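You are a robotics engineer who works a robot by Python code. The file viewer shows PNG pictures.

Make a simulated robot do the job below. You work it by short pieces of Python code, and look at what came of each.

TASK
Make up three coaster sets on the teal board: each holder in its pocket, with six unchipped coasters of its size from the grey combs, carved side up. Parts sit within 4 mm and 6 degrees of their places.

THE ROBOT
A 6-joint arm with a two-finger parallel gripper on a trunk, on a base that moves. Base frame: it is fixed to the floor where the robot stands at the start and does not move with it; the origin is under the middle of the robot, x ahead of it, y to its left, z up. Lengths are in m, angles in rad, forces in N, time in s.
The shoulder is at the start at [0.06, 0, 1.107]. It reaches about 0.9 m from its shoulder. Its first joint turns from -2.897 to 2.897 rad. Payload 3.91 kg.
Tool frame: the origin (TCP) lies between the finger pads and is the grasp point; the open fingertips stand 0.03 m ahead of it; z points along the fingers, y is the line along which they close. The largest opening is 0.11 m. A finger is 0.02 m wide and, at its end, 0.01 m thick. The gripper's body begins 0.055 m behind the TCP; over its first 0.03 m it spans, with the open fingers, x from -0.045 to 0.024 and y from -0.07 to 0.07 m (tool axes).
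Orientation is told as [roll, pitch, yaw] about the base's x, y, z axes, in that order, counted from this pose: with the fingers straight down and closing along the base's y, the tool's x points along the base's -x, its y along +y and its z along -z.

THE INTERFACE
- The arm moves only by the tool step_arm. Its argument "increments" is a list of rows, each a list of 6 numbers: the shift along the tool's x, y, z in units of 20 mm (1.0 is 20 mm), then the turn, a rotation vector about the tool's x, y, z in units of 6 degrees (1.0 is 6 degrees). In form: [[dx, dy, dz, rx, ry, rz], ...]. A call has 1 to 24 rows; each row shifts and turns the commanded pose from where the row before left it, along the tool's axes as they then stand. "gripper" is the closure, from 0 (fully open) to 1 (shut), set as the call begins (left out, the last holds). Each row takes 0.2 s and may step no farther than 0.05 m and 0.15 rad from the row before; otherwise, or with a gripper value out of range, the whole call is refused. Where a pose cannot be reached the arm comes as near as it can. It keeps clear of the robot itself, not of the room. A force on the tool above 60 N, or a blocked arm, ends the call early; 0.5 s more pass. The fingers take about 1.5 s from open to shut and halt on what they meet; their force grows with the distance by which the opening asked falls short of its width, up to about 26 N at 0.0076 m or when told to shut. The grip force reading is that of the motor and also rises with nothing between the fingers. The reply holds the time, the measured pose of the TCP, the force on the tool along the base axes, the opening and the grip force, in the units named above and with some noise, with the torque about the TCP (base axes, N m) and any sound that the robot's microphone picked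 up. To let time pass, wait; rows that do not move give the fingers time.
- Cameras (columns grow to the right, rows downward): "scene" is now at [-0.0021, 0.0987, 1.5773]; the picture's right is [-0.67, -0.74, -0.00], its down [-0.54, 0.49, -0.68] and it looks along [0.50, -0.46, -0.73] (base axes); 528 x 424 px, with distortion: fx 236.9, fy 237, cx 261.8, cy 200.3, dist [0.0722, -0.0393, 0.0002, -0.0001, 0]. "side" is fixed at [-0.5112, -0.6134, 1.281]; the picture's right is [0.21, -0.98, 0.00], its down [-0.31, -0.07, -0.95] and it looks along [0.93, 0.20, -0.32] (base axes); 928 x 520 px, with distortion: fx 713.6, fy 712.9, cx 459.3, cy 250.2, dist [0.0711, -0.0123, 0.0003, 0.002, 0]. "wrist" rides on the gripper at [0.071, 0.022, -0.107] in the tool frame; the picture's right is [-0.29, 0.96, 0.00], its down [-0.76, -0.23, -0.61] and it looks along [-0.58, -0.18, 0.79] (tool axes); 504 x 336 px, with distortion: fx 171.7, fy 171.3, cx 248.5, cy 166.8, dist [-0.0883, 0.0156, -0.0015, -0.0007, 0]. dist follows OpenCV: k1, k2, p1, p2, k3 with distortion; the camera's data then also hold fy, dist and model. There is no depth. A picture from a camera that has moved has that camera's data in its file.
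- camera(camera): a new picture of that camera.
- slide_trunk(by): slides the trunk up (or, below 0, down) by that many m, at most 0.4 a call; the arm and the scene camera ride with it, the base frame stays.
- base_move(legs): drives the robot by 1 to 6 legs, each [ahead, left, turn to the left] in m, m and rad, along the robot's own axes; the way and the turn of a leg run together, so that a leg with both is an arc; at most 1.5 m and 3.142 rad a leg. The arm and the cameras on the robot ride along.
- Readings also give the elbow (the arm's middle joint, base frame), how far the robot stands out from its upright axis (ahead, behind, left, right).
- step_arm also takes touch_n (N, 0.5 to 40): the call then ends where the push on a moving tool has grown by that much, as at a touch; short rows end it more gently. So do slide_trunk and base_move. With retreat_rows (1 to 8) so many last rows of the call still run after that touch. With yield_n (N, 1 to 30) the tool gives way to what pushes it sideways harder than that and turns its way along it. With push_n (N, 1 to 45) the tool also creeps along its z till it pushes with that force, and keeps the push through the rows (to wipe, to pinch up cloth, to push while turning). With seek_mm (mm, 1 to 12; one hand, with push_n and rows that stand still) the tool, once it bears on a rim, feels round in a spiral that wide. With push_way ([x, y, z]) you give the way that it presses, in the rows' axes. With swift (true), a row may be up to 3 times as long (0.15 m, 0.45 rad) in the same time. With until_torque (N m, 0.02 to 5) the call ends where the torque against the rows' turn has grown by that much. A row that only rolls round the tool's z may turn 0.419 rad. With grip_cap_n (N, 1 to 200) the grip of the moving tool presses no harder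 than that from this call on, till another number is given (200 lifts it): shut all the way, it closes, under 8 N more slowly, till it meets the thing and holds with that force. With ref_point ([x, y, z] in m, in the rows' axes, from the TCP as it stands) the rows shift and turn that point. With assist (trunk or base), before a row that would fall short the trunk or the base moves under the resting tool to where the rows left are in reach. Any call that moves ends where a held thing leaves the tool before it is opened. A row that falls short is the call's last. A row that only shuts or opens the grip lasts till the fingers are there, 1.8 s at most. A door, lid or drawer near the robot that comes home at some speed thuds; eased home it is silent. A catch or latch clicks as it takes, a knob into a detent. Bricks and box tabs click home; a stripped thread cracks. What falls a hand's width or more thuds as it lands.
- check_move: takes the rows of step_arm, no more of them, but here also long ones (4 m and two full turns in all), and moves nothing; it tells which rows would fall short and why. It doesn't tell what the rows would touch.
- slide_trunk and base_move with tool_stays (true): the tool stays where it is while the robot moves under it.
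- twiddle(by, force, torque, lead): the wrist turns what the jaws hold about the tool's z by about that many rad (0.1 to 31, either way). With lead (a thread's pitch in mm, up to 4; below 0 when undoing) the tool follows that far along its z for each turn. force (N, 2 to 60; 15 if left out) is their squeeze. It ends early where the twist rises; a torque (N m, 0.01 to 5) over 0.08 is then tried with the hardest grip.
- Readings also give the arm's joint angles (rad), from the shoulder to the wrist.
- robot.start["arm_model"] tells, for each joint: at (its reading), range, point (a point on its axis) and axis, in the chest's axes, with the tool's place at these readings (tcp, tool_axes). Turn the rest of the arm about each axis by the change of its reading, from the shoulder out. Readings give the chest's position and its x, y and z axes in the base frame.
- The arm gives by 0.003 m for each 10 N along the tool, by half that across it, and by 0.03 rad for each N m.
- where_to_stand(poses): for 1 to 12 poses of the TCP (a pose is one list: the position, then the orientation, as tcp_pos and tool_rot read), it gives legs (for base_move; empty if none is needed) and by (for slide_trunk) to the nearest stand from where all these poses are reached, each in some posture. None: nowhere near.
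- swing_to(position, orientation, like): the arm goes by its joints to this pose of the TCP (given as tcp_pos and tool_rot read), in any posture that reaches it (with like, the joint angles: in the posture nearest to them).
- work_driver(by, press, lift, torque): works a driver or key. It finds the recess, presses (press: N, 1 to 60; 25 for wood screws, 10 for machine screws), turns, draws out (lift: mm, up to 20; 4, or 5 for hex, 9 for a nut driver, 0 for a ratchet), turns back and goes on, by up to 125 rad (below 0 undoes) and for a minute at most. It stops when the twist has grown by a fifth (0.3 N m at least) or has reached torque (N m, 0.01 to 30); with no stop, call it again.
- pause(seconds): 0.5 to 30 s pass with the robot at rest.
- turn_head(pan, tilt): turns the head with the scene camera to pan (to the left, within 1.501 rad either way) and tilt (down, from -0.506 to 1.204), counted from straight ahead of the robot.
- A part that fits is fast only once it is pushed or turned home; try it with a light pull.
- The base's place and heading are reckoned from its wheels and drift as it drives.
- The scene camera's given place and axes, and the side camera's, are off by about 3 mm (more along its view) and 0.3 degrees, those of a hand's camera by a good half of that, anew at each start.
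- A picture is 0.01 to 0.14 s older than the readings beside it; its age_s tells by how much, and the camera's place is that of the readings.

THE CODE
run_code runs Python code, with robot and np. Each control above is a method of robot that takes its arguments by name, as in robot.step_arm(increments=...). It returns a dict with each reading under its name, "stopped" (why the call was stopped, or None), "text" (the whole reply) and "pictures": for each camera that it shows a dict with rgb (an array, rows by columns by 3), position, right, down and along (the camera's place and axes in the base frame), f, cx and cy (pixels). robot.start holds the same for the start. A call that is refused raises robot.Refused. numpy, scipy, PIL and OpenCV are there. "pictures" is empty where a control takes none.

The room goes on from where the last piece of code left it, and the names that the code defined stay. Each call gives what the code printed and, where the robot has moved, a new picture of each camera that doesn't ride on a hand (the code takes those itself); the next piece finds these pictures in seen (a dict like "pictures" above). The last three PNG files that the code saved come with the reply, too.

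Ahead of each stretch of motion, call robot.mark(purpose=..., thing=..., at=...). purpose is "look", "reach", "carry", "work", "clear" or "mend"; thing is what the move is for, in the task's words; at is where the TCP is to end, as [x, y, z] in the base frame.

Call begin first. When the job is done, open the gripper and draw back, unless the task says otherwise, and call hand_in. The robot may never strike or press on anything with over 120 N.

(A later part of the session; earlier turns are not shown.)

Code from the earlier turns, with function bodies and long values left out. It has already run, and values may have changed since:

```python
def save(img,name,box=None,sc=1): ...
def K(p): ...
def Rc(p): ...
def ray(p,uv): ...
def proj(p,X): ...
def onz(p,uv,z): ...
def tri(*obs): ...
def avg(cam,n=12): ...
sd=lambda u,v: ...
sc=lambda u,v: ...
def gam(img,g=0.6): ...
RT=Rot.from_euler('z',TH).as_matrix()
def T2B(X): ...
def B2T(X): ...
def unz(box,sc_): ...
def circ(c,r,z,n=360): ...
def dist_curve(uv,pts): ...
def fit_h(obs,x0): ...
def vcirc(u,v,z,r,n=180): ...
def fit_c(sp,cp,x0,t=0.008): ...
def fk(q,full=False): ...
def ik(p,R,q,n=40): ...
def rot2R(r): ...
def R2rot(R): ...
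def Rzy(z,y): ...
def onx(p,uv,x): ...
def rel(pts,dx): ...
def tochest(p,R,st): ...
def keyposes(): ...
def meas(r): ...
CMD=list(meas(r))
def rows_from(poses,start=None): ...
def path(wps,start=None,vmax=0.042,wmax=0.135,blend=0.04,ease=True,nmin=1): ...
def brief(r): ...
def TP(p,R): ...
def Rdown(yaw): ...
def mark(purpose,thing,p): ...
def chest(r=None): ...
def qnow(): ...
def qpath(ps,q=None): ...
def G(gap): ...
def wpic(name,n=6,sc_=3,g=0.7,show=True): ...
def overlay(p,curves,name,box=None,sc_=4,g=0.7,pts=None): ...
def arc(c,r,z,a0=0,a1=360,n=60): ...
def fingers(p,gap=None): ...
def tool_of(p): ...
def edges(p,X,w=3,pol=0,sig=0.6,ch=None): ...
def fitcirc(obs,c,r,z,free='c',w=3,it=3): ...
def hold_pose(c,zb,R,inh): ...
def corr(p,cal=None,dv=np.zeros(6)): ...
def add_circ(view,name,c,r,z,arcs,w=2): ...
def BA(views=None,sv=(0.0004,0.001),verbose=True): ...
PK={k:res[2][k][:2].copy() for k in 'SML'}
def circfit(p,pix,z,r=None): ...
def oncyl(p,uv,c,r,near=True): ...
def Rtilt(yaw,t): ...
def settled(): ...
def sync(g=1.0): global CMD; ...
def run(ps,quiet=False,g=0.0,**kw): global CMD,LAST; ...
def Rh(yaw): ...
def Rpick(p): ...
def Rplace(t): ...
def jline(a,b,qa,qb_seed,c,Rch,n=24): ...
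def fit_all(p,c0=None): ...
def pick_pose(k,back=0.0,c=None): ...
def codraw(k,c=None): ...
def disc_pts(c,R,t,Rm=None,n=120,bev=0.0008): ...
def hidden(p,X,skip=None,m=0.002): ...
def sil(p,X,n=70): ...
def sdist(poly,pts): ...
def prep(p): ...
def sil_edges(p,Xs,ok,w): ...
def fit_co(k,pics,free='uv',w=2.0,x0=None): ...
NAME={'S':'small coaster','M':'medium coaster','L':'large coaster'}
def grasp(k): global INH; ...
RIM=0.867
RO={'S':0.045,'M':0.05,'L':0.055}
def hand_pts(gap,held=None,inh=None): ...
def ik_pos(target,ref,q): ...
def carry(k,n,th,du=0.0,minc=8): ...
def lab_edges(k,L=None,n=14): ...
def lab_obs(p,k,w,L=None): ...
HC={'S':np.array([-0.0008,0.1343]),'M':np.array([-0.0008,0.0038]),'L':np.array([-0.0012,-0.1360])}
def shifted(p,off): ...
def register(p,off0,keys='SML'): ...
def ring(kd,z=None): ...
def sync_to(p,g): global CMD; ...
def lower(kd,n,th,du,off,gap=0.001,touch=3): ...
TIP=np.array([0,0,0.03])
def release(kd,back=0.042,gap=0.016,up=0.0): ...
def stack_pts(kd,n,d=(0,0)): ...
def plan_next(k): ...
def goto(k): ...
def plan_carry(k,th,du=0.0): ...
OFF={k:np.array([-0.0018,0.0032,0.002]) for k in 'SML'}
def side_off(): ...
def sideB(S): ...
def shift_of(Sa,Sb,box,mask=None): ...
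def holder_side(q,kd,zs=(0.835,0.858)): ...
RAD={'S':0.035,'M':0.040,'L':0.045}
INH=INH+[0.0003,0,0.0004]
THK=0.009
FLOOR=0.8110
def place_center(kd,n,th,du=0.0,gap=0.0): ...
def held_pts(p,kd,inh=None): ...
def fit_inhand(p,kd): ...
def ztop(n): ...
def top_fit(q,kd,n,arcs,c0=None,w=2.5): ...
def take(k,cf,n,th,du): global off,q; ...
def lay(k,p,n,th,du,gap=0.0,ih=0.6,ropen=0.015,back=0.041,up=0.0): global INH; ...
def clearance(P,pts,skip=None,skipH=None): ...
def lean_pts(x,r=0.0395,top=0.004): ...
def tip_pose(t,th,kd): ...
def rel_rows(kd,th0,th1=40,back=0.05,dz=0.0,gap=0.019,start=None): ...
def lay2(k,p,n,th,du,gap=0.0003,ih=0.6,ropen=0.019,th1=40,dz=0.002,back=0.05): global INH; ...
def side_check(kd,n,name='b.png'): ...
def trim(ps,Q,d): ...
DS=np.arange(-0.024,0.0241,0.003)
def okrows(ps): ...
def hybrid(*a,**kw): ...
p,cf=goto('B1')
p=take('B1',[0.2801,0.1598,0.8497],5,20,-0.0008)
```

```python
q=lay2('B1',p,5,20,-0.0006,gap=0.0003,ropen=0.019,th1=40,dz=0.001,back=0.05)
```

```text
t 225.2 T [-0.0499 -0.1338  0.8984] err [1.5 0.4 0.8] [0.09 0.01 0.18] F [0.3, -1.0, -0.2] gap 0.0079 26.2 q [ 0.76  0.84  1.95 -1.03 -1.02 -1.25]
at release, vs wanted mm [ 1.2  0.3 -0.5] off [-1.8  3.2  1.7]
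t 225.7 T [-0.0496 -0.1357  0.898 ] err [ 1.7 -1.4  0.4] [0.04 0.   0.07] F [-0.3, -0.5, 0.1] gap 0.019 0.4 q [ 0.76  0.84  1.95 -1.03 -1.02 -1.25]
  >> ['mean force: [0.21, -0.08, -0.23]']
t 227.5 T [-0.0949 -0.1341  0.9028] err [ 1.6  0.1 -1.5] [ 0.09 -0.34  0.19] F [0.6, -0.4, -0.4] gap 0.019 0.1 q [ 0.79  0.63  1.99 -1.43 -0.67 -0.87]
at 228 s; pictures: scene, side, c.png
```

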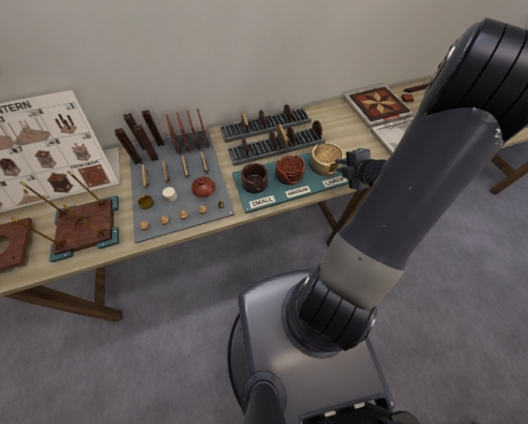

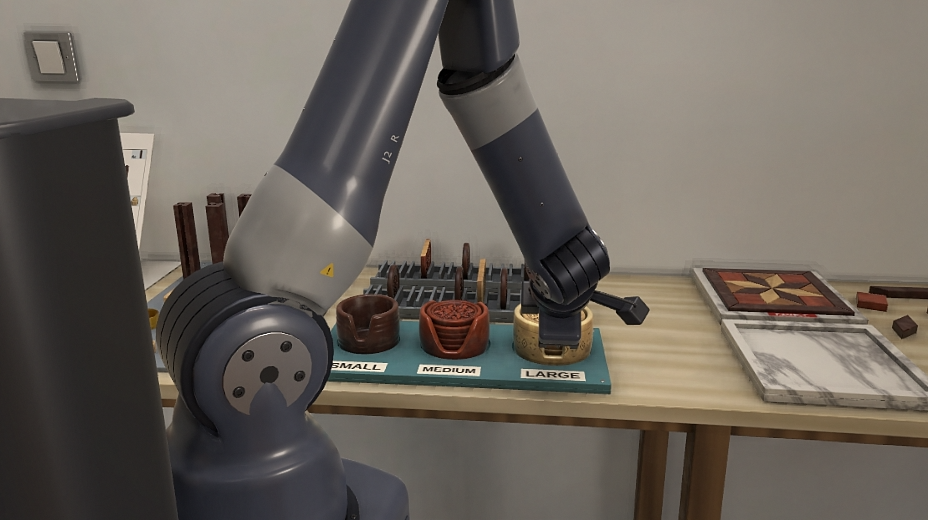

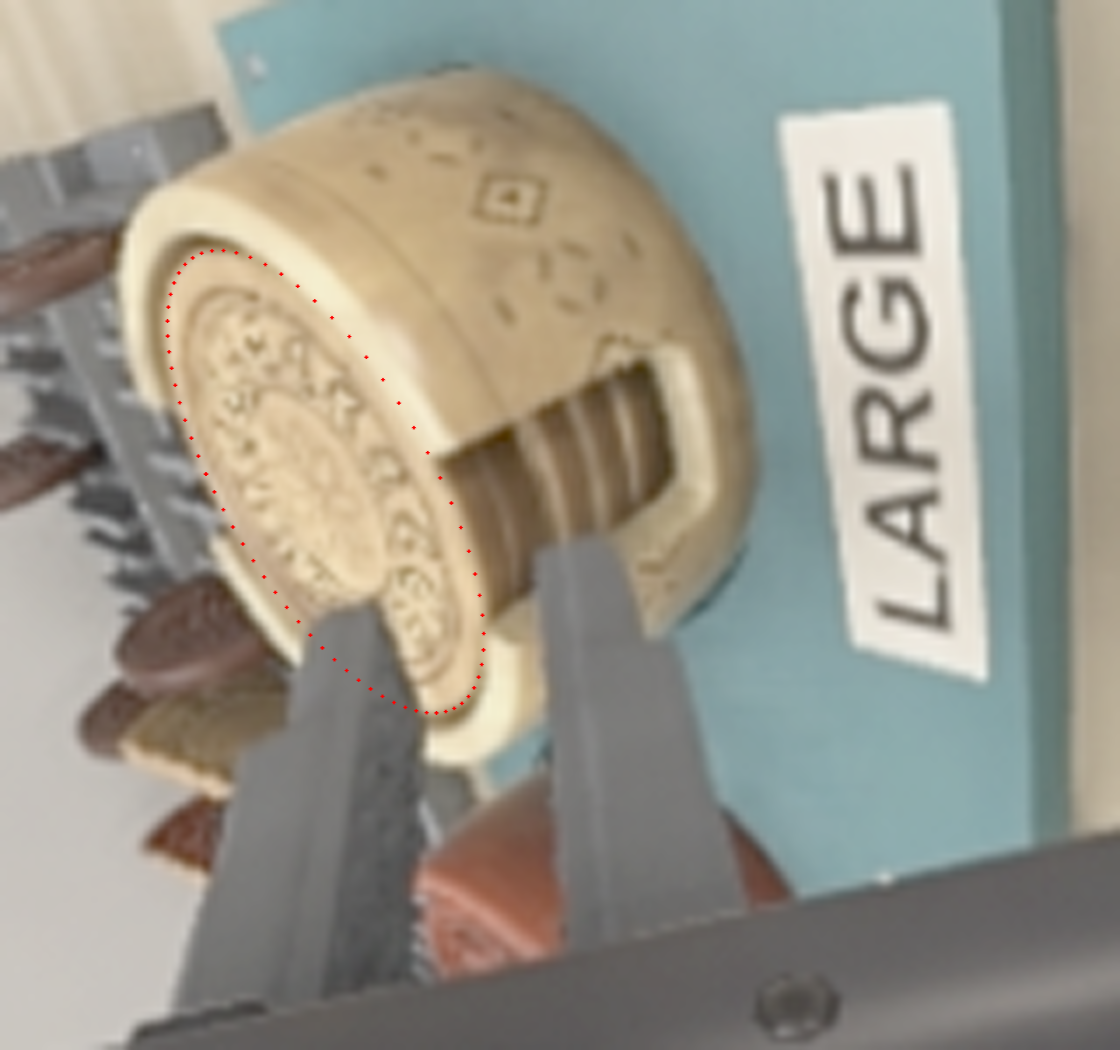

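```python
def nhalf(z): return np.where(z<0.829,0,(0.015+(z-0.829)*0.38)/2)
def dumax(th,m=0.001,R_=0.035,ri=0.038):
    t=np.radians(th);a=np.linspace(0,np.pi,181)
    for du in np.arange(0.003,-0.015,-0.0001):
        u=R_+du+THK*np.sin(t)-R_*np.cos(t)*(1-np.cos(a));v=R_*np.sin(a)
        if np.hypot(u,v).max()<=ri-m: return du
def fall(th,du,mu,n=0,R_=0.035,ri=0.038,T=0.35,dt=4e-5):
    th=np.radians(np.array(th,float));du=np.array(du,float);mu=np.array(mu,float)[:,None];zs=FLOOR+THK*n
    a=np.linspace(0,np.pi,25);lx=np.r_[np.cos(a),np.cos(a)]*R_;ly=np.r_[np.sin(a),np.sin(a)]*R_;lz=np.r_[np.full(25,-THK/2),np.full(25,THK/2)]
    u=R_+du-R_*np.cos(th)+THK/2*np.sin(th);z=zs+R_*np.sin(th)+THK/2*np.cos(th);vu=0*u;vz=0*u;w=0*u;I=R_**2/4+THK**2/12;k=3e4;c=60
    for i in range(int(T/dt)):
        C,S=np.cos(th)[:,None],np.sin(th)[:,None];ru=lx*C+lz*S;rz=-lx*S+lz*C
        U=u[:,None]+ru;Z=z[:,None]+rz;VU=vu[:,None]+w[:,None]*rz;VZ=vz[:,None]-w[:,None]*ru
        d=zs-Z;N=np.where(d>0,np.maximum(0,k*d-c*VZ),0);FU=-mu*N*VU/np.maximum(abs(VU),0.004);FZ=N
        r=np.hypot(U,ly);d=r-ri;on=(d>0)&(Z<RIM)&~((U<0)&(ly<nhalf(Z)));nu=-U/r;vn=VU*nu
        N=np.where(on,np.maximum(0,k*d-c*vn),0);tu=VU-vn*nu;tv=vn*ly/r;sp=np.maximum(np.sqrt(tu**2+tv**2+VZ**2),0.004)
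        FU=FU+N*nu-mu*N*tu/sp;FZ=FZ-mu*N*VZ/sp
        vu+=dt*FU.sum(1);vz+=dt*(FZ.sum(1)-9.81);w+=dt*(FU*rz-FZ*ru).sum(1)/I
        u+=dt*vu;z+=dt*vz;th+=dt*w
    return np.degrees(th),u*1000
for th in (20,25,28,31,35,38,42):
    du=dumax(th);t=np.radians(th);une=0.035+du-0.07*np.cos(t);zne=0.07*np.sin(t)
    print(th,'du',round(du*1000,1),'underside at wall above stack top',round(zne+(une+0.0367)*np.tan(t)-0.0097/np.cos(t),4))
cases=[(th,dumax(th)-e,mu) for th in (31,38,42) for e in (0,0.002,0.004) for mu in (0.3,0.5,0.7,0.9)]
A,U=fall(*zip(*cases))
for i in range(0,len(cases),4): print(cases[i][0],round(cases[i][1]*1000,1),'tilt',np.round(A[i:i+4],0),'u',np.round(U[i:i+4],1))
print(RO)
```

```text
20 du -1.1 underside at wall above stack top 0.0154
25 du -2.1 underside at wall above stack top 0.0218
28 du -2.7 underside at wall above stack top 0.0257
31 du -3.5 underside at wall above stack top 0.0297
35 du -4.7 underside at wall above stack top 0.0351
38 du -5.6 underside at wall above stack top 0.0393
42 du -7.0 underside at wall above stack top 0.0452
31 -3.5 tilt [-0.  0. -0.  0.] u [ 1.7 -0.5 -2.9 -2.9]
31 -5.5 tilt [-0.  0.  0.  0.] u [-0.3 -2.5 -1.5 -2.3]
31 -7.5 tilt [-0.  0.  0. -0.] u [-2.3 -2.1 -2.2 -3. ]
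38 -5.6 tilt [-0.  0.  0.  0.] u [ 1.5 -2.1 -0.7 -1.6]
38 -7.6 tilt [-0.  0.  0.  0.] u [-0.5 -2.8 -1.8 -3. ]
38 -9.6 tilt [-0.  0.  0. 21.] u [-2.5  0.1 -2.4 -3.8]
42 -7.0 tilt [-0. -0.  0.  0.] u [ 1.2 -2.9 -0.8 -2.8]
42 -9.0 tilt [-0.  0.  0. 12.] u [-0.8 -0.9 -2.7 -2.9]
42 -11.0 tilt [-0.  0.  0. 25.] u [-2.8 -0.3 -2.9 -4.4]
{'S': 0.045, 'M': 0.05, 'L': 0.055}
at 228 s; pictures: none, as the robot has not moved
```

```python
S0=sideB(avg('side',10));kd='S'
c=proj(S0,T2B([*PK[kd],0.838]));x0,y0=int(c[0]-40),int(c[1]-36)
def notch_line(v0,r=0.038):
    z=np.arange(0.831,0.8671,0.004);h=nhalf(z)
    return T2B(np.concatenate([np.c_[HC['S'][0]-np.sqrt(r*r-h*h),v0+s*h,z] for s in (1,-1)]))
overlay(S0,[notch_line(HC['S'][1]),T2B(arc(HC['S'],0.0385,RIM-0.001,n=60)),T2B(arc(HC['S'],0.045,0.845,n=40)),notch_line(HC['S'][1],0.045)],'a.png',(x0,y0,x0+80,y0+72),14,g=0.5)
print(B2T(S0['position']))
```

```text
[-0.9534 -0.0907  1.281 ]
at 228 s; pictures: a.png
```

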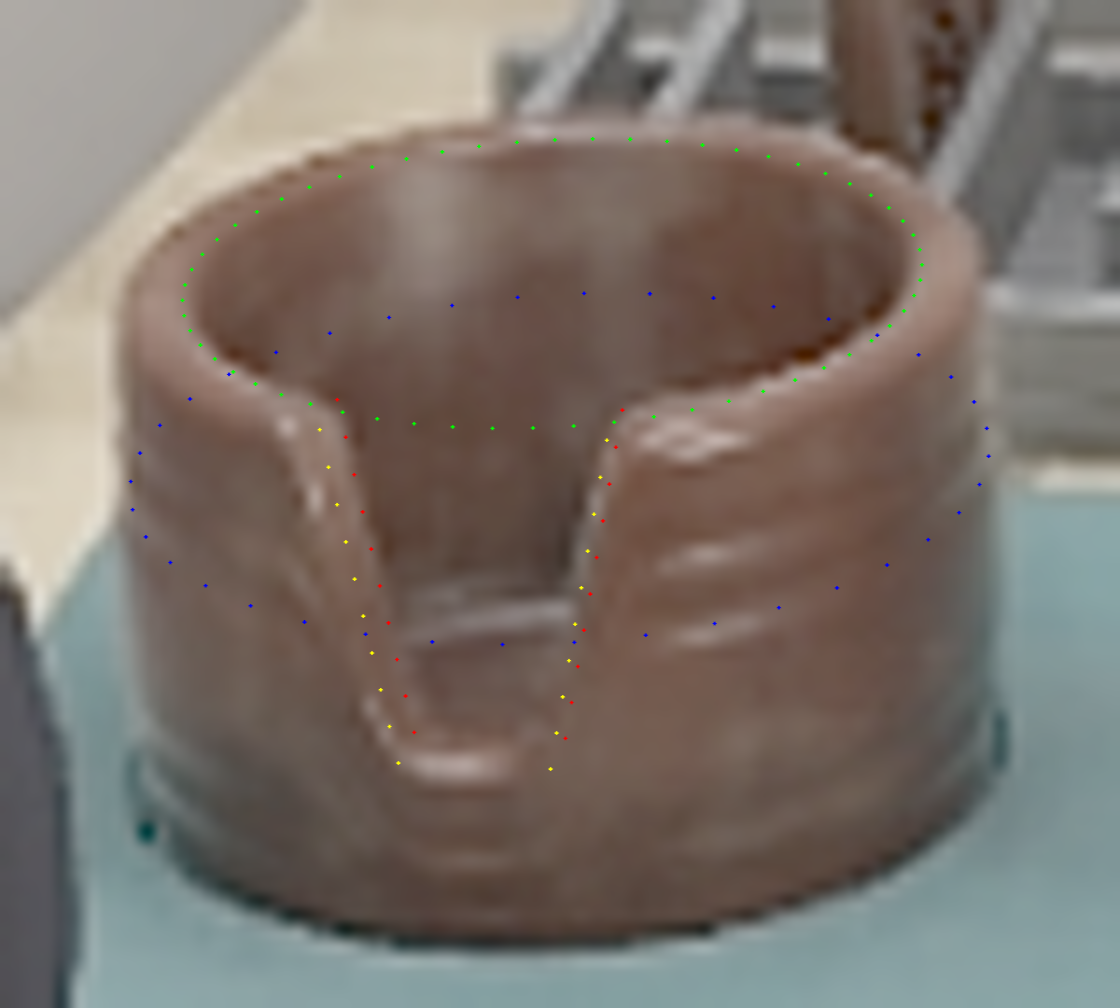

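```python
DEP=0.014
p,cf=goto('F2');Sn=side_check('L',6,'c.png')
```

```text
window 7 trim -0.006
14 rows, clearance ('hL', 39) ('F2', 26) planned q [-0.12  0.73  1.42  0.    0.57 -0.  ]
t 230.8 T [0.1128 0.1273 0.9198] err [ 0.3  2.4 -1.2] [ 0.16 -0.18  0.11] F [-0.1, -0.2, 0.1] gap 0.0239 0.1 q [-0.12  0.74  1.42  0.01  0.56 -0.01]
F2 fit (array([0.15  , 0.125 , 0.8397, 0.035 , 0.009 ]), 0.19, 33) shift mm [1.3 0.1 0. ]
at 231 s; pictures: scene, side, a.png, b.png, c.png
```

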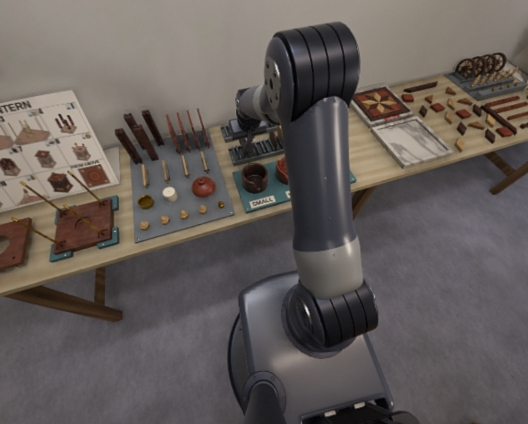

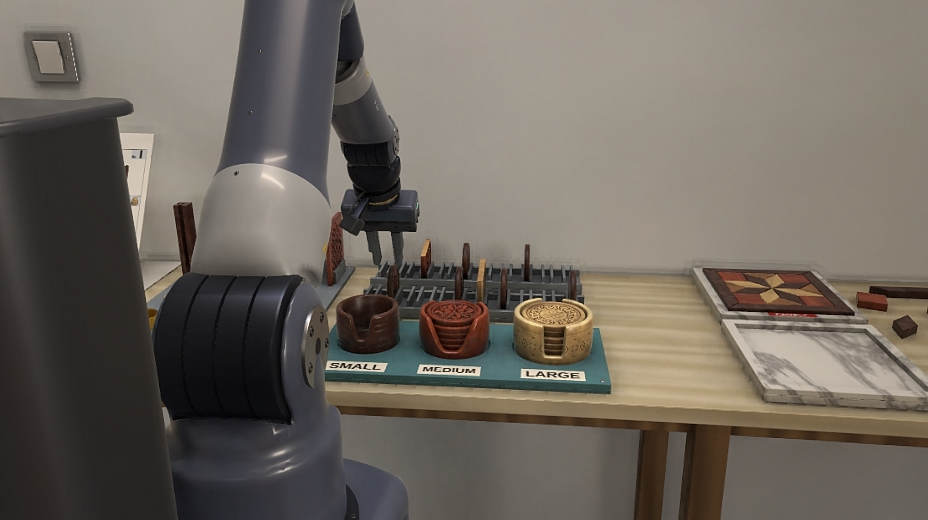

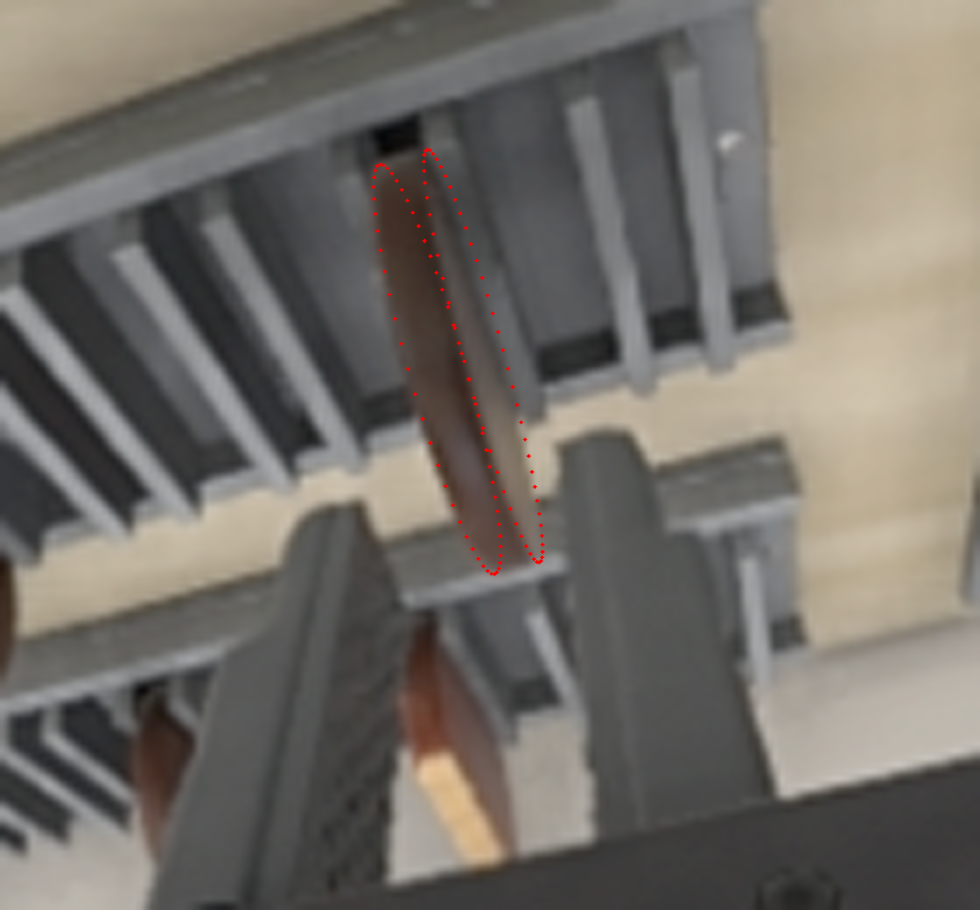

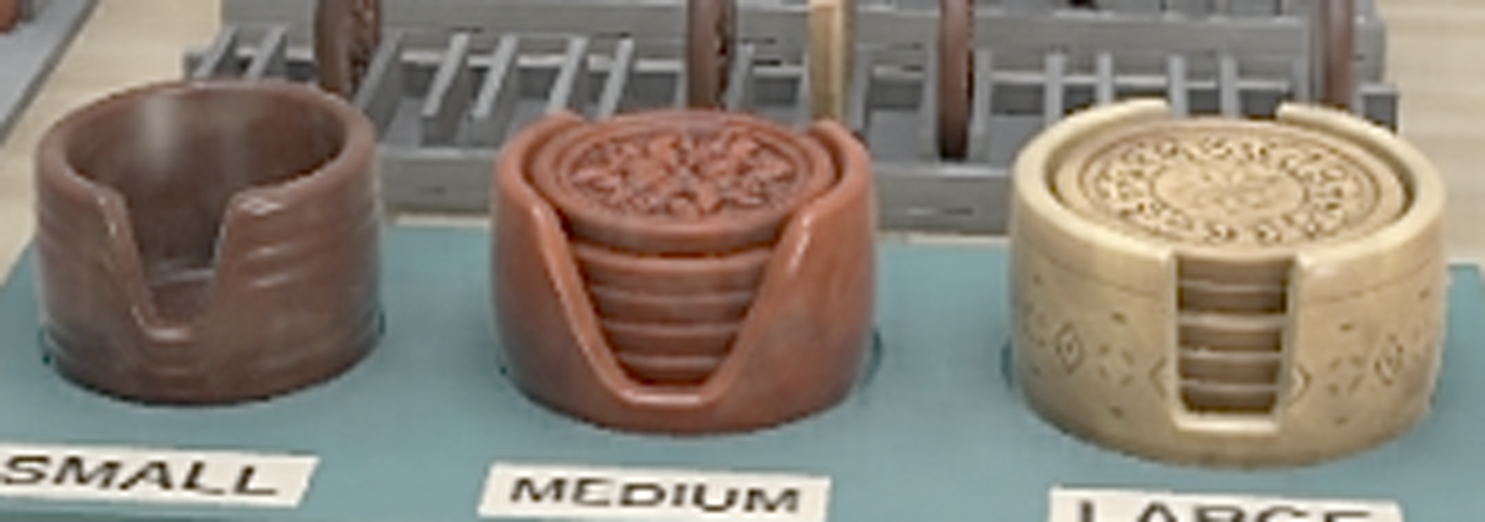

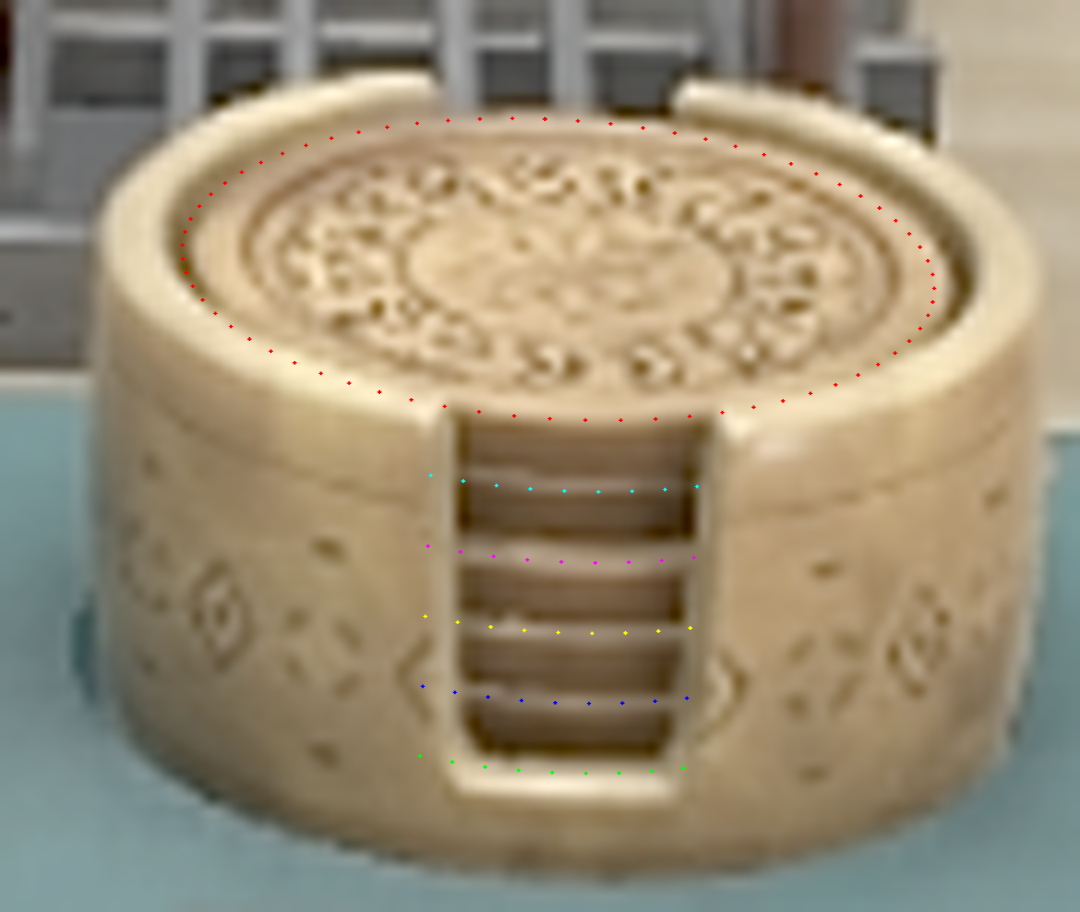

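```python
print([round(dumax(t,0.0012)*1000,1) for t in (40,34,28,22,20)])
p=take('F2',[0.1498,0.1249,0.8397],0,40,-0.0068)
```

```text
[np.float64(-6.7), np.float64(-4.7), np.float64(-3.0), np.float64(-1.7), np.float64(-1.4)]
t 232.7 T [0.1288 0.125  0.8853] err [-0.3  0.1 -0.9] [ 0.06 -0.16  0.11] F [0.3, 0.8, 0.1] gap 0.0239 0.0 q [-0.12  0.83  1.38  0.01  0.51 -0.02]
t 233.5 T [0.1288 0.125  0.8867] err [-0.2  0.1  0.4] [ 0.19 -0.08  0.1 ] F [-0.3, -1.1, 0.2] gap 0.0079 26.3 q [-0.11  0.83  1.37  0.01  0.52 -0.02]
  >> ['mean force: [-0.09, -0.09, 0.09]']
in hand [-0.0003 -0.0009  0.0513]
window 6 trim 0.0015
16 rows, clearance ('hS', 24) ('hS', 10) planned q [-0.16  0.41  2.2   0.07 -0.35 -1.62]
t 237.1 T [-0.0369  0.1387  0.9365] err [0.7 1.4 0.6] [0.04 0.14 0.07] F [1.0, -0.9, 0.0] gap 0.0079 25.8 q [-0.16  0.42  2.2   0.08 -0.35 -1.62]
off [-1.6212  3.1032  1.7677] ([('S', 0, 14), ('S', 1, 14), ('S', 2, 6), ('S', 3, 6)], 0.09)
in-hand change mm [ 0.1 -0.1 -1. ] 40
coaster vs wanted mm [-1.5  0.3 64.5]
at 237 s; pictures: scene, side, a.png
```

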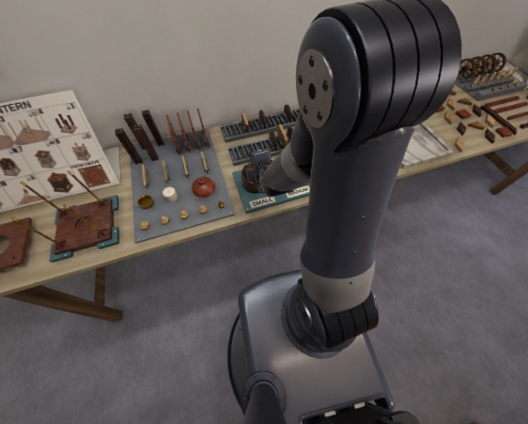

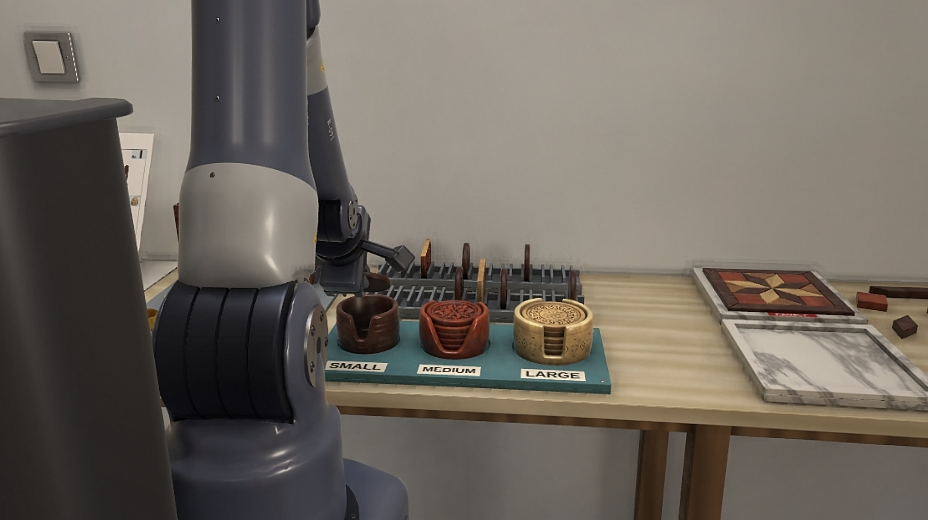

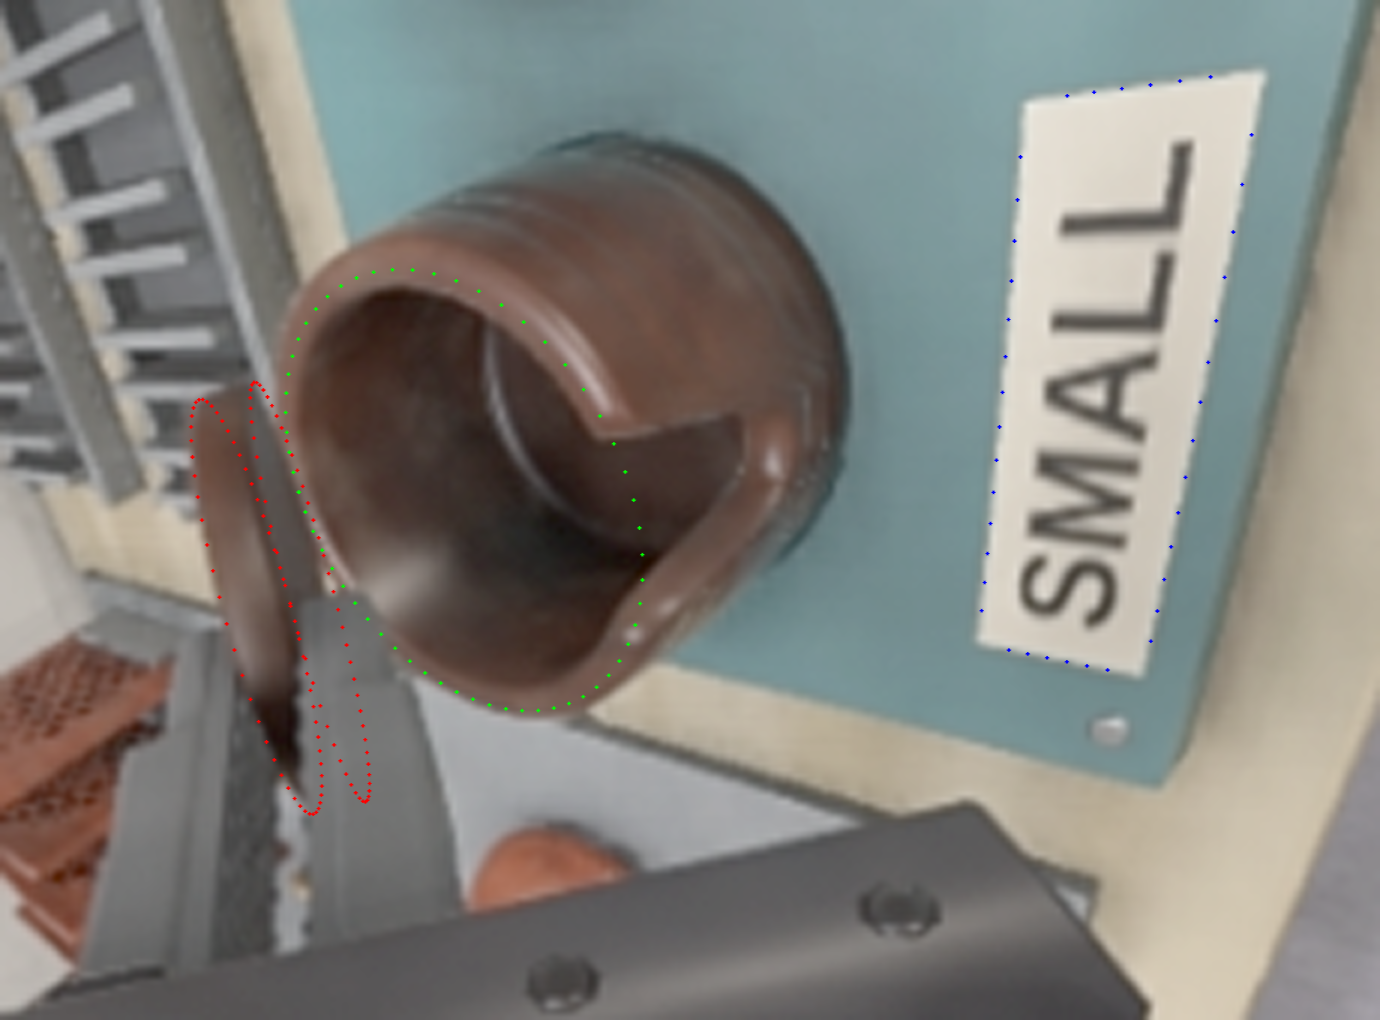

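```python
def lowerS(k,p,n,th,du,gap=0.001,ih=0.6,touch=3,backoff=0.0025):
    global INH,q
    kd='S';x,ne=fit_inhand(p,kd);d=np.clip(x-INH,-0.002,0.002);INH=INH+ih*d*[1,0,0.5]
    off,q,info=register(p,OFF[kd],kd);OFF[kd]=0.5*OFF[kd]+0.5*off
    sync_to(p,0.5)
    R=RT@Rplace(th);c=place_center(kd,n,th,du,gap)+OFF[kd];tg=T2B(c)-R@INH
    tg=tg+R[:,0]*INH[0]*0.5   # share the in-hand offset between coaster and finger
    dz=CMD[0][2]-tg[2]
    zs=list(np.linspace(dz-0.005,0.009,max(2,int(np.ceil((dz-0.014)/0.005))+1)))+[0.0055,0.0025,0.0]
    ps=[(tg+RT@np.array([-backoff*min(1,z/0.012),0,z]),R) for z in zs]
    r=run(ps,touch_n=touch)
    p=corr(wpic(k+'d',n=4,show=False));o2,q,info=register(p,OFF[kd],kd)
    e=(B2T(q['tool'][0]+q['tool'][1]@INH)-place_center(kd,n,th,du))*1000;print('at release, vs wanted mm',np.round(e,1),'off',np.round(o2*1000,1),info,'INH',INH)
    pt,R=q['tool'];X=B2T(np.array([[s*0.01,0.0137,z] for s in (1,-1) for z in np.linspace(0.03,0.003,10)])@R.T+pt)
    i=np.argmin(abs(X[:10,0]-HC['S'][0]+0.0367));print('finger at wall',X[i],X[10+i],'notch',HC['S'][1]+np.array([-1,1])*nhalf(X[i,2]))
    overlay(q,[held_pts(q,kd),ring(kd),notch_line(HC['S'][1]),T2B(X)],'c.png',(180,50,340,200),7,g=0.5)
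    return r,e
r,e=lowerS('F2',p,0,40,-0.0068)
```

```text
t 240.3 T [-0.0354  0.1383  0.8719] err [ 1.9  0.9 -0.7] [-0.11 -0.19 -0.08] F [-0.3, -0.4, -0.4] gap 0.0079 25.7 q [-0.16  0.66  2.2   0.06 -0.6  -1.59]
at release, vs wanted mm [-0.8  0.2  1.2] off [-0.8  3.2  1.2] ([('S', 0, 9), ('S', 1, 12), ('S', 2, 6)], 0.14) INH [-0.0002  0.      0.051 ]
finger at wall [-0.0384  0.1242  0.8544] [-0.0384  0.1442  0.8543] notch [0.122  0.1466]
at 240 s; pictures: scene, side, c.png
```

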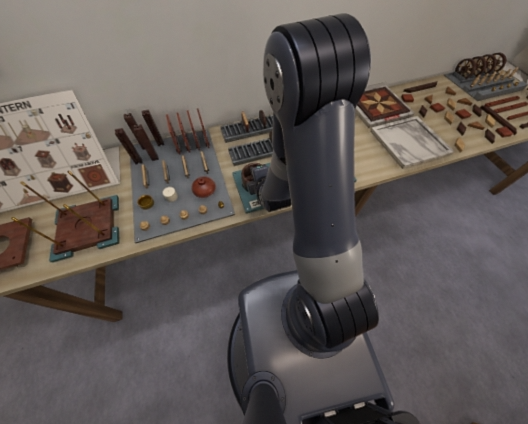

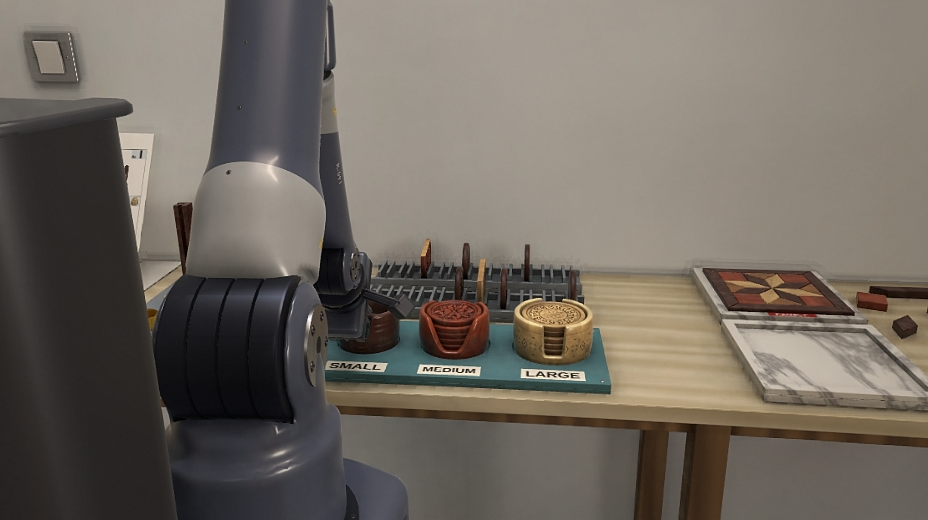

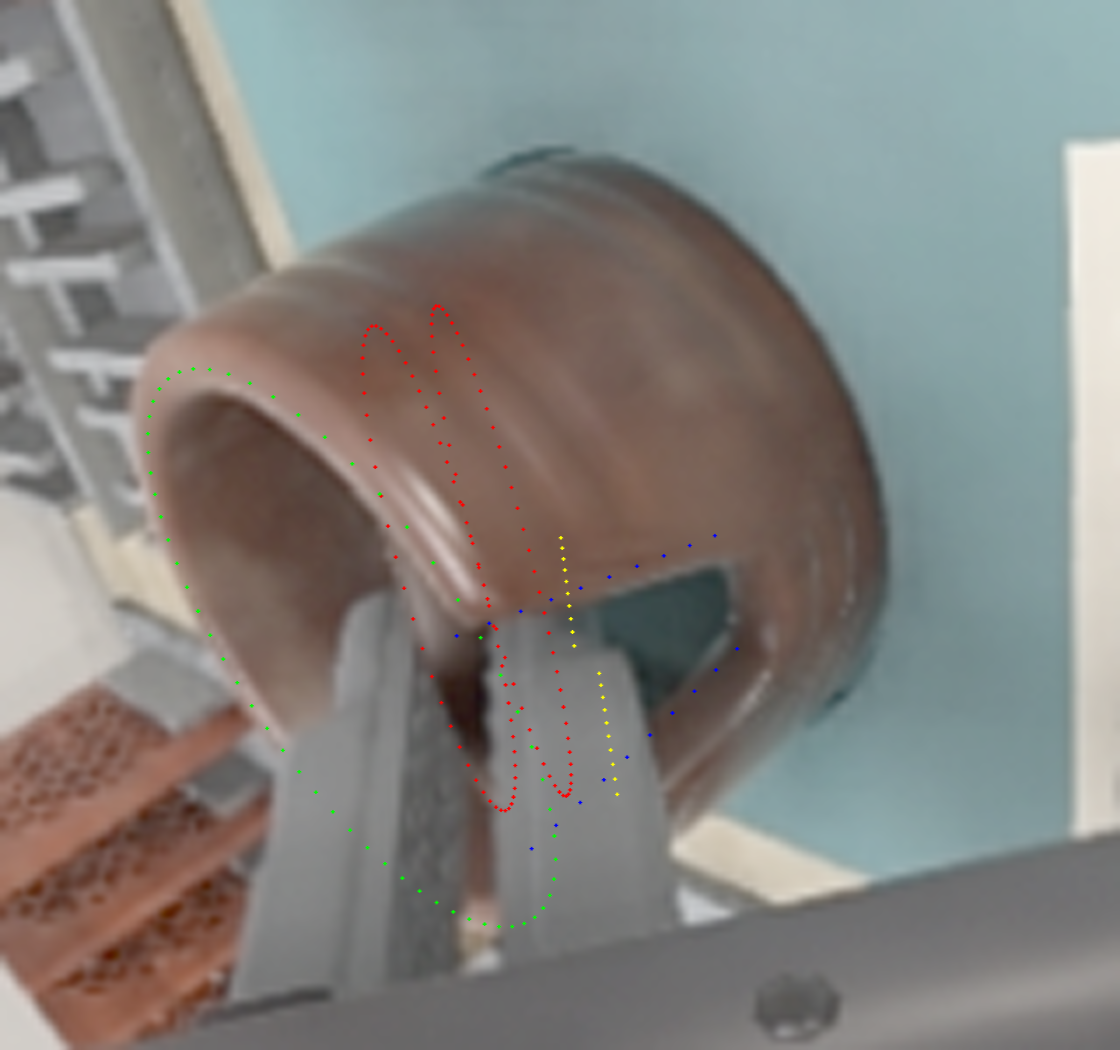

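```python
def relS(k,n,th,th1,ropen,dz=0.002,fw=0.001,back=0.04):
    global q
    kd='S';p0,R0=CMD;Pt=np.array([0,ropen/2,INH[2]-RAD[kd]]);Pw=p0+R0@Pt;ps=[]
    m=int(np.ceil((th1-th)/7.2))
    for i in range(1,m+1):
        R=RT@Rplace(th+(th1-th)*i/m);ps.append((Pw+RT@np.array([fw,0,dz])*i/m-R@Pt,R))
    for b in (0.2,0.45,0.75,1.0): ps.append((ps[m-1][0]-R[:,2]*b*back,R))
    txt=robot.check_move(increments=rows_from(ps))['text'];assert txt.startswith('every row'),txt
    mark('clear',NAME[kd],ps[-1][0])
    run([tuple(CMD)],gripper=G(ropen));run(ps)
    p=corr(wpic(k+'e',n=4,show=False));o2,q,info=register(p,OFF[kd],kd)
    overlay(q,[T2B(arc(HC[kd],RAD[kd]-.0005,ztop(n+1)-.0006,n=70)),ring(kd)],'c.png',(190,40,350,190),7,g=0.45)
relS('F2',0,40,54,0.015)
```

```text
t 240.8 T [-0.0352  0.1377  0.8714] err [ 2.1  0.3 -1.2] [-0.13 -0.15 -0.08] F [-0.6, 0.0, -0.3] gap 0.0146 0.0 q [-0.16  0.66  2.2   0.05 -0.6  -1.59]
  >> ['mean force: [0.06, 0.06, -0.55]']
t 243.0 T [-0.0543  0.137   0.9065] err [ 1.4 -0.4 -1.8] [-0.07 -0.21  0.04] F [0.1, 0.7, 0.6] gap 0.0146 0.0 q [-0.16  0.43  2.14  0.31 -0.07 -1.85]
at 243 s; pictures: scene, side, c.png
```

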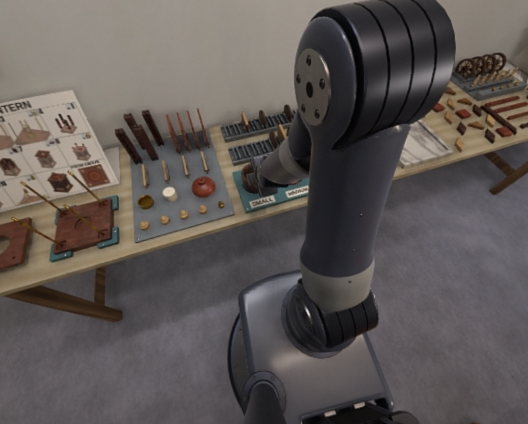

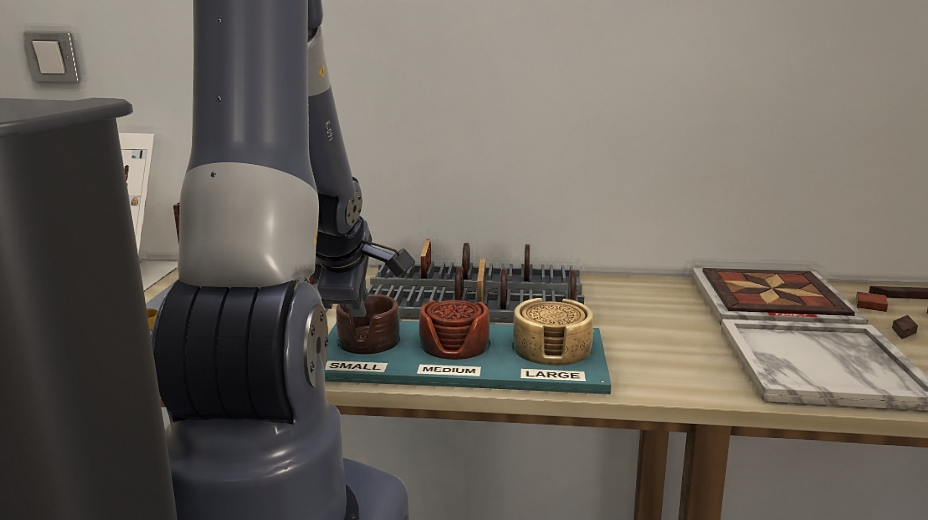

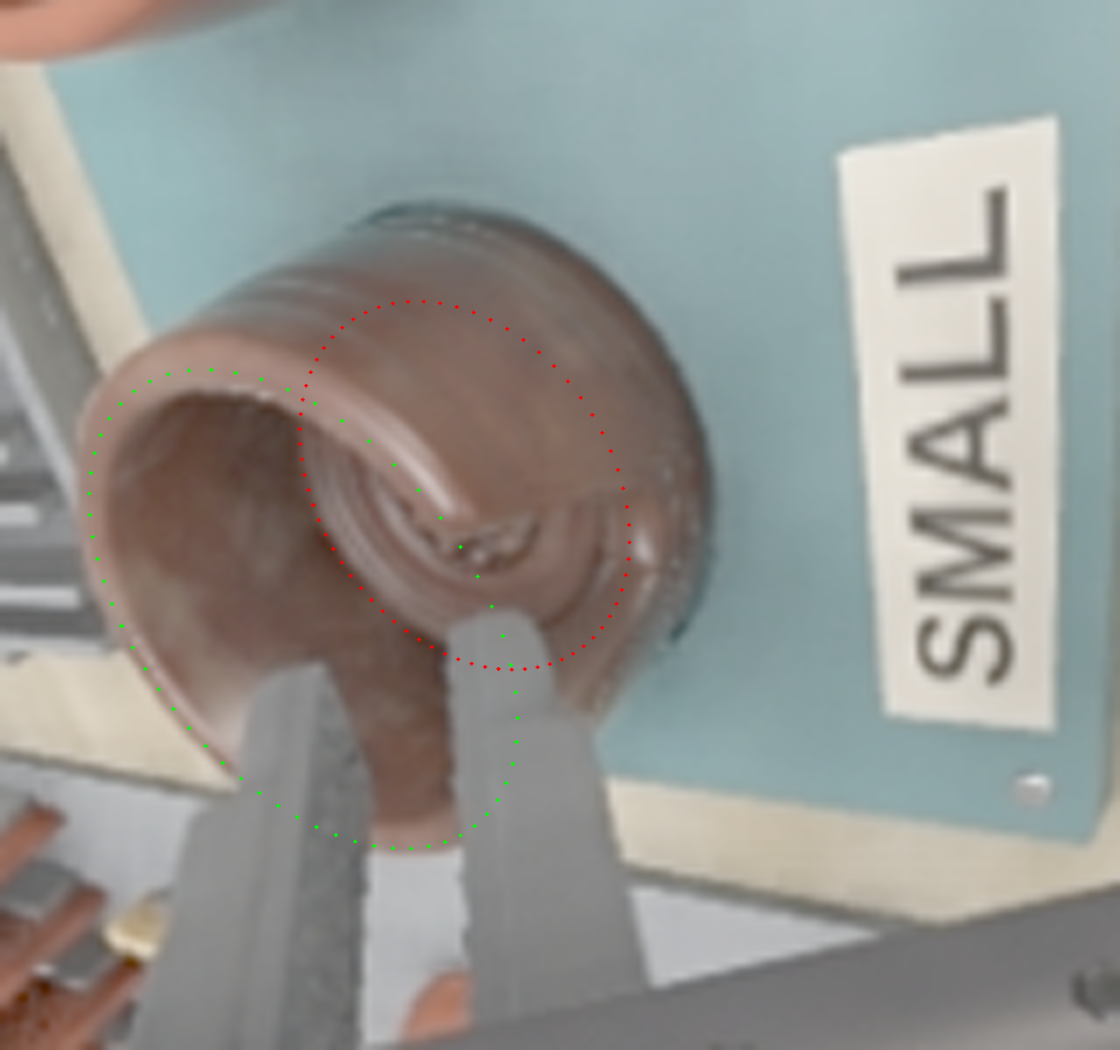

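```python
ps,Q,cl=plan_next('F5');print(np.round(Q,2),cl)
print(robot.check_move(increments=rows_from(ps))['text'][:200])
```

```text
window 7 trim -0.015
[[-0.14  0.35  2.14  1.45  0.01 -2.94]
 [-0.11  0.32  2.14  1.36  0.06 -2.75]
 [-0.06  0.34  2.11  1.27  0.1  -2.56]
 [-0.02  0.36  2.06  1.17  0.15 -2.36]
 [ 0.02  0.38  2.01  1.07  0.2  -2.16]
 [ 0.05  0.41  1.96  0.96  0.25 -1.95]
 [ 0.08  0.44  1.89  0.86  0.3  -1.74]
 [ 0.1   0.47  1.82  0.75  0.35 -1.51]
 [ 0.12  0.52  1.73  0.63  0.4  -1.29]
 [ 0.13  0.57  1.65  0.52  0.46 -1.06]
 [ 0.14  0.62  1.55  0.41  0.51 -0.84]
 [ 0.14  0.67  1.46  0.3   0.57 -0.61]
 [ 0.12  0.72  1.39  0.19  0.62 -0.39]
 [ 0.11  0.76  1.37  0.17  0.61 -0.35]] [('hS', 28), ('hS', 36), ('hS', 38), ('hS', 40), ('hS', 43), ('hS', 47), ('hS', 50), ('hS', 54), ('hM', 60), ('hM', 61), ('F6', 56), ('F6', 41), ('F6', 25), ('F6', 13)]
every row is in reach
at 243 s; pictures: scene, side
```

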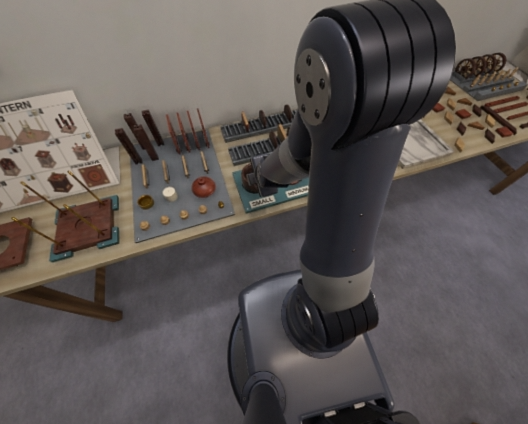

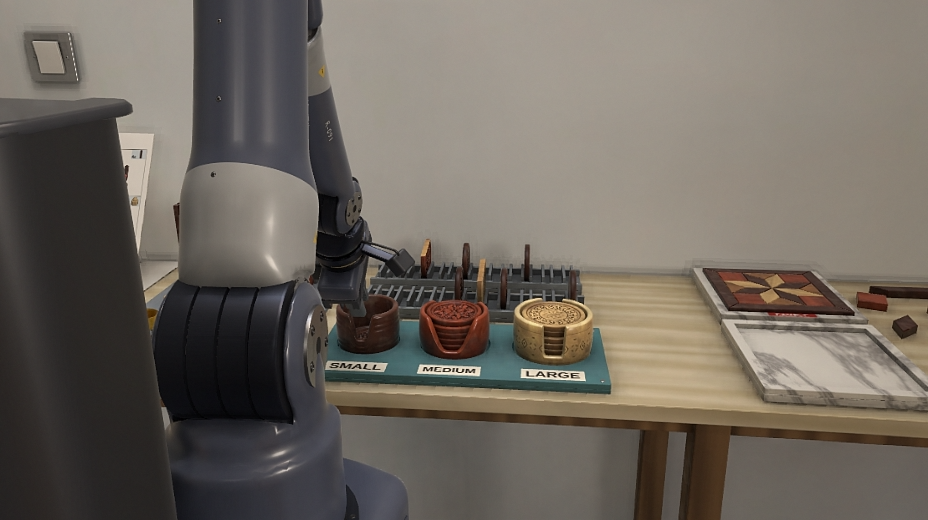

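```python
print(DS,qnow())
```

```text
[-0.024 -0.021 -0.018 -0.015 -0.012 -0.009 -0.006 -0.003 -0.     0.003  0.006  0.009  0.012  0.015  0.018  0.021  0.024] [-0.155  0.433  2.14   0.307 -0.066 -1.852]
at 243 s; pictures: none, as the robot has not moved
```

```python
def plan_next(k):
    t0=B2T(CMD[0]+CMD[1]@TIP);g=pick_pose(k,0.038);t4=B2T(g[0]+g[1]@TIP);zdir=RT.T@g[1][:,2]
    t2=np.r_[t0[0]+0.008,t0[1],max(t0[2]+0.025,0.905)];t3=t4-zdir*0.025;t3[2]=max(t3[2],0.918)
    tm=(t2+t3)/2;tm[2]=0.925 if k[0]=='F' else 0.935
    way=[(0,t0),(0.13,t2),(0.52,tm),(0.88,t3),(1,t4)]
    ps,Q=hybrid([(s,T2B(x)) for s,x in way],TIP,CMD[1],g[1],qnow(),[0.2,0.9,1.0,0.1,0.6,-0.2],0.0,0.92,sig=0.03,first=0.6)
    pts=hand_pts(0.024);cl=[clearance(P,pts) for P in ps]
    return ps,Q,cl
ps,Q,cl=plan_next('F5');print(np.round(Q,2),cl);print(np.round(qpath(ps),2))
print(robot.check_move(increments=rows_from(ps))['text'][:200])
```

```text
window 6 trim 0.0015
[[-0.14  0.39  2.13  0.31 -0.01 -1.77]
 [-0.13  0.37  2.09  0.3   0.05 -1.63]
 [-0.1   0.38  2.04  0.29  0.1  -1.51]
 [-0.06  0.4   1.98  0.27  0.16 -1.39]
 [-0.03  0.43  1.92  0.26  0.22 -1.27]
 [-0.01  0.45  1.86  0.25  0.27 -1.14]
 [ 0.02  0.48  1.79  0.23  0.33 -1.01]
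 [ 0.04  0.52  1.72  0.22  0.39 -0.89]
 [ 0.07  0.57  1.64  0.21  0.45 -0.76]
 [ 0.09  0.61  1.56  0.19  0.51 -0.63]
 [ 0.11  0.66  1.47  0.18  0.57 -0.5 ]
 [ 0.12  0.72  1.39  0.17  0.63 -0.36]
 [ 0.11  0.76  1.37  0.17  0.61 -0.35]] [('hS', 17), ('hS', 27), ('hS', 32), ('hS', 35), ('hS', 39), ('hS', 43), ('hS', 47), ('hS', 53), ('hM', 57), ('F6', 59), ('F6', 43), ('F6', 26), ('F6', 12)]
[[-0.14  0.39  2.13  0.19 -0.01 -1.64  0.  ]
 [-0.13  0.37  2.09  0.33  0.05 -1.66  0.  ]
 [-0.1   0.38  2.04  0.3   0.1  -1.53  0.  ]
 [-0.06  0.4   1.98  0.28  0.16 -1.4   0.  ]
 [-0.03  0.43  1.92  0.27  0.22 -1.27  0.  ]
 [-0.01  0.45  1.86  0.25  0.27 -1.14  0.  ]
 [ 0.02  0.48  1.79  0.24  0.33 -1.02  0.  ]
 [ 0.04  0.52  1.72  0.22  0.39 -0.89  0.  ]
 [ 0.07  0.57  1.64  0.21  0.45 -0.76  0.  ]
 [ 0.09  0.61  1.56  0.19  0.51 -0.63  0.  ]
 [ 0.11  0.66  1.47  0.18  0.57 -0.5   0.  ]
 [ 0.12  0.72  1.39  0.17  0.63 -0.36  0.  ]
 [ 0.11  0.76  1.37  0.17  0.61 -0.35  0.  ]]
every row is in reach
at 243 s; pictures: scene, side
```

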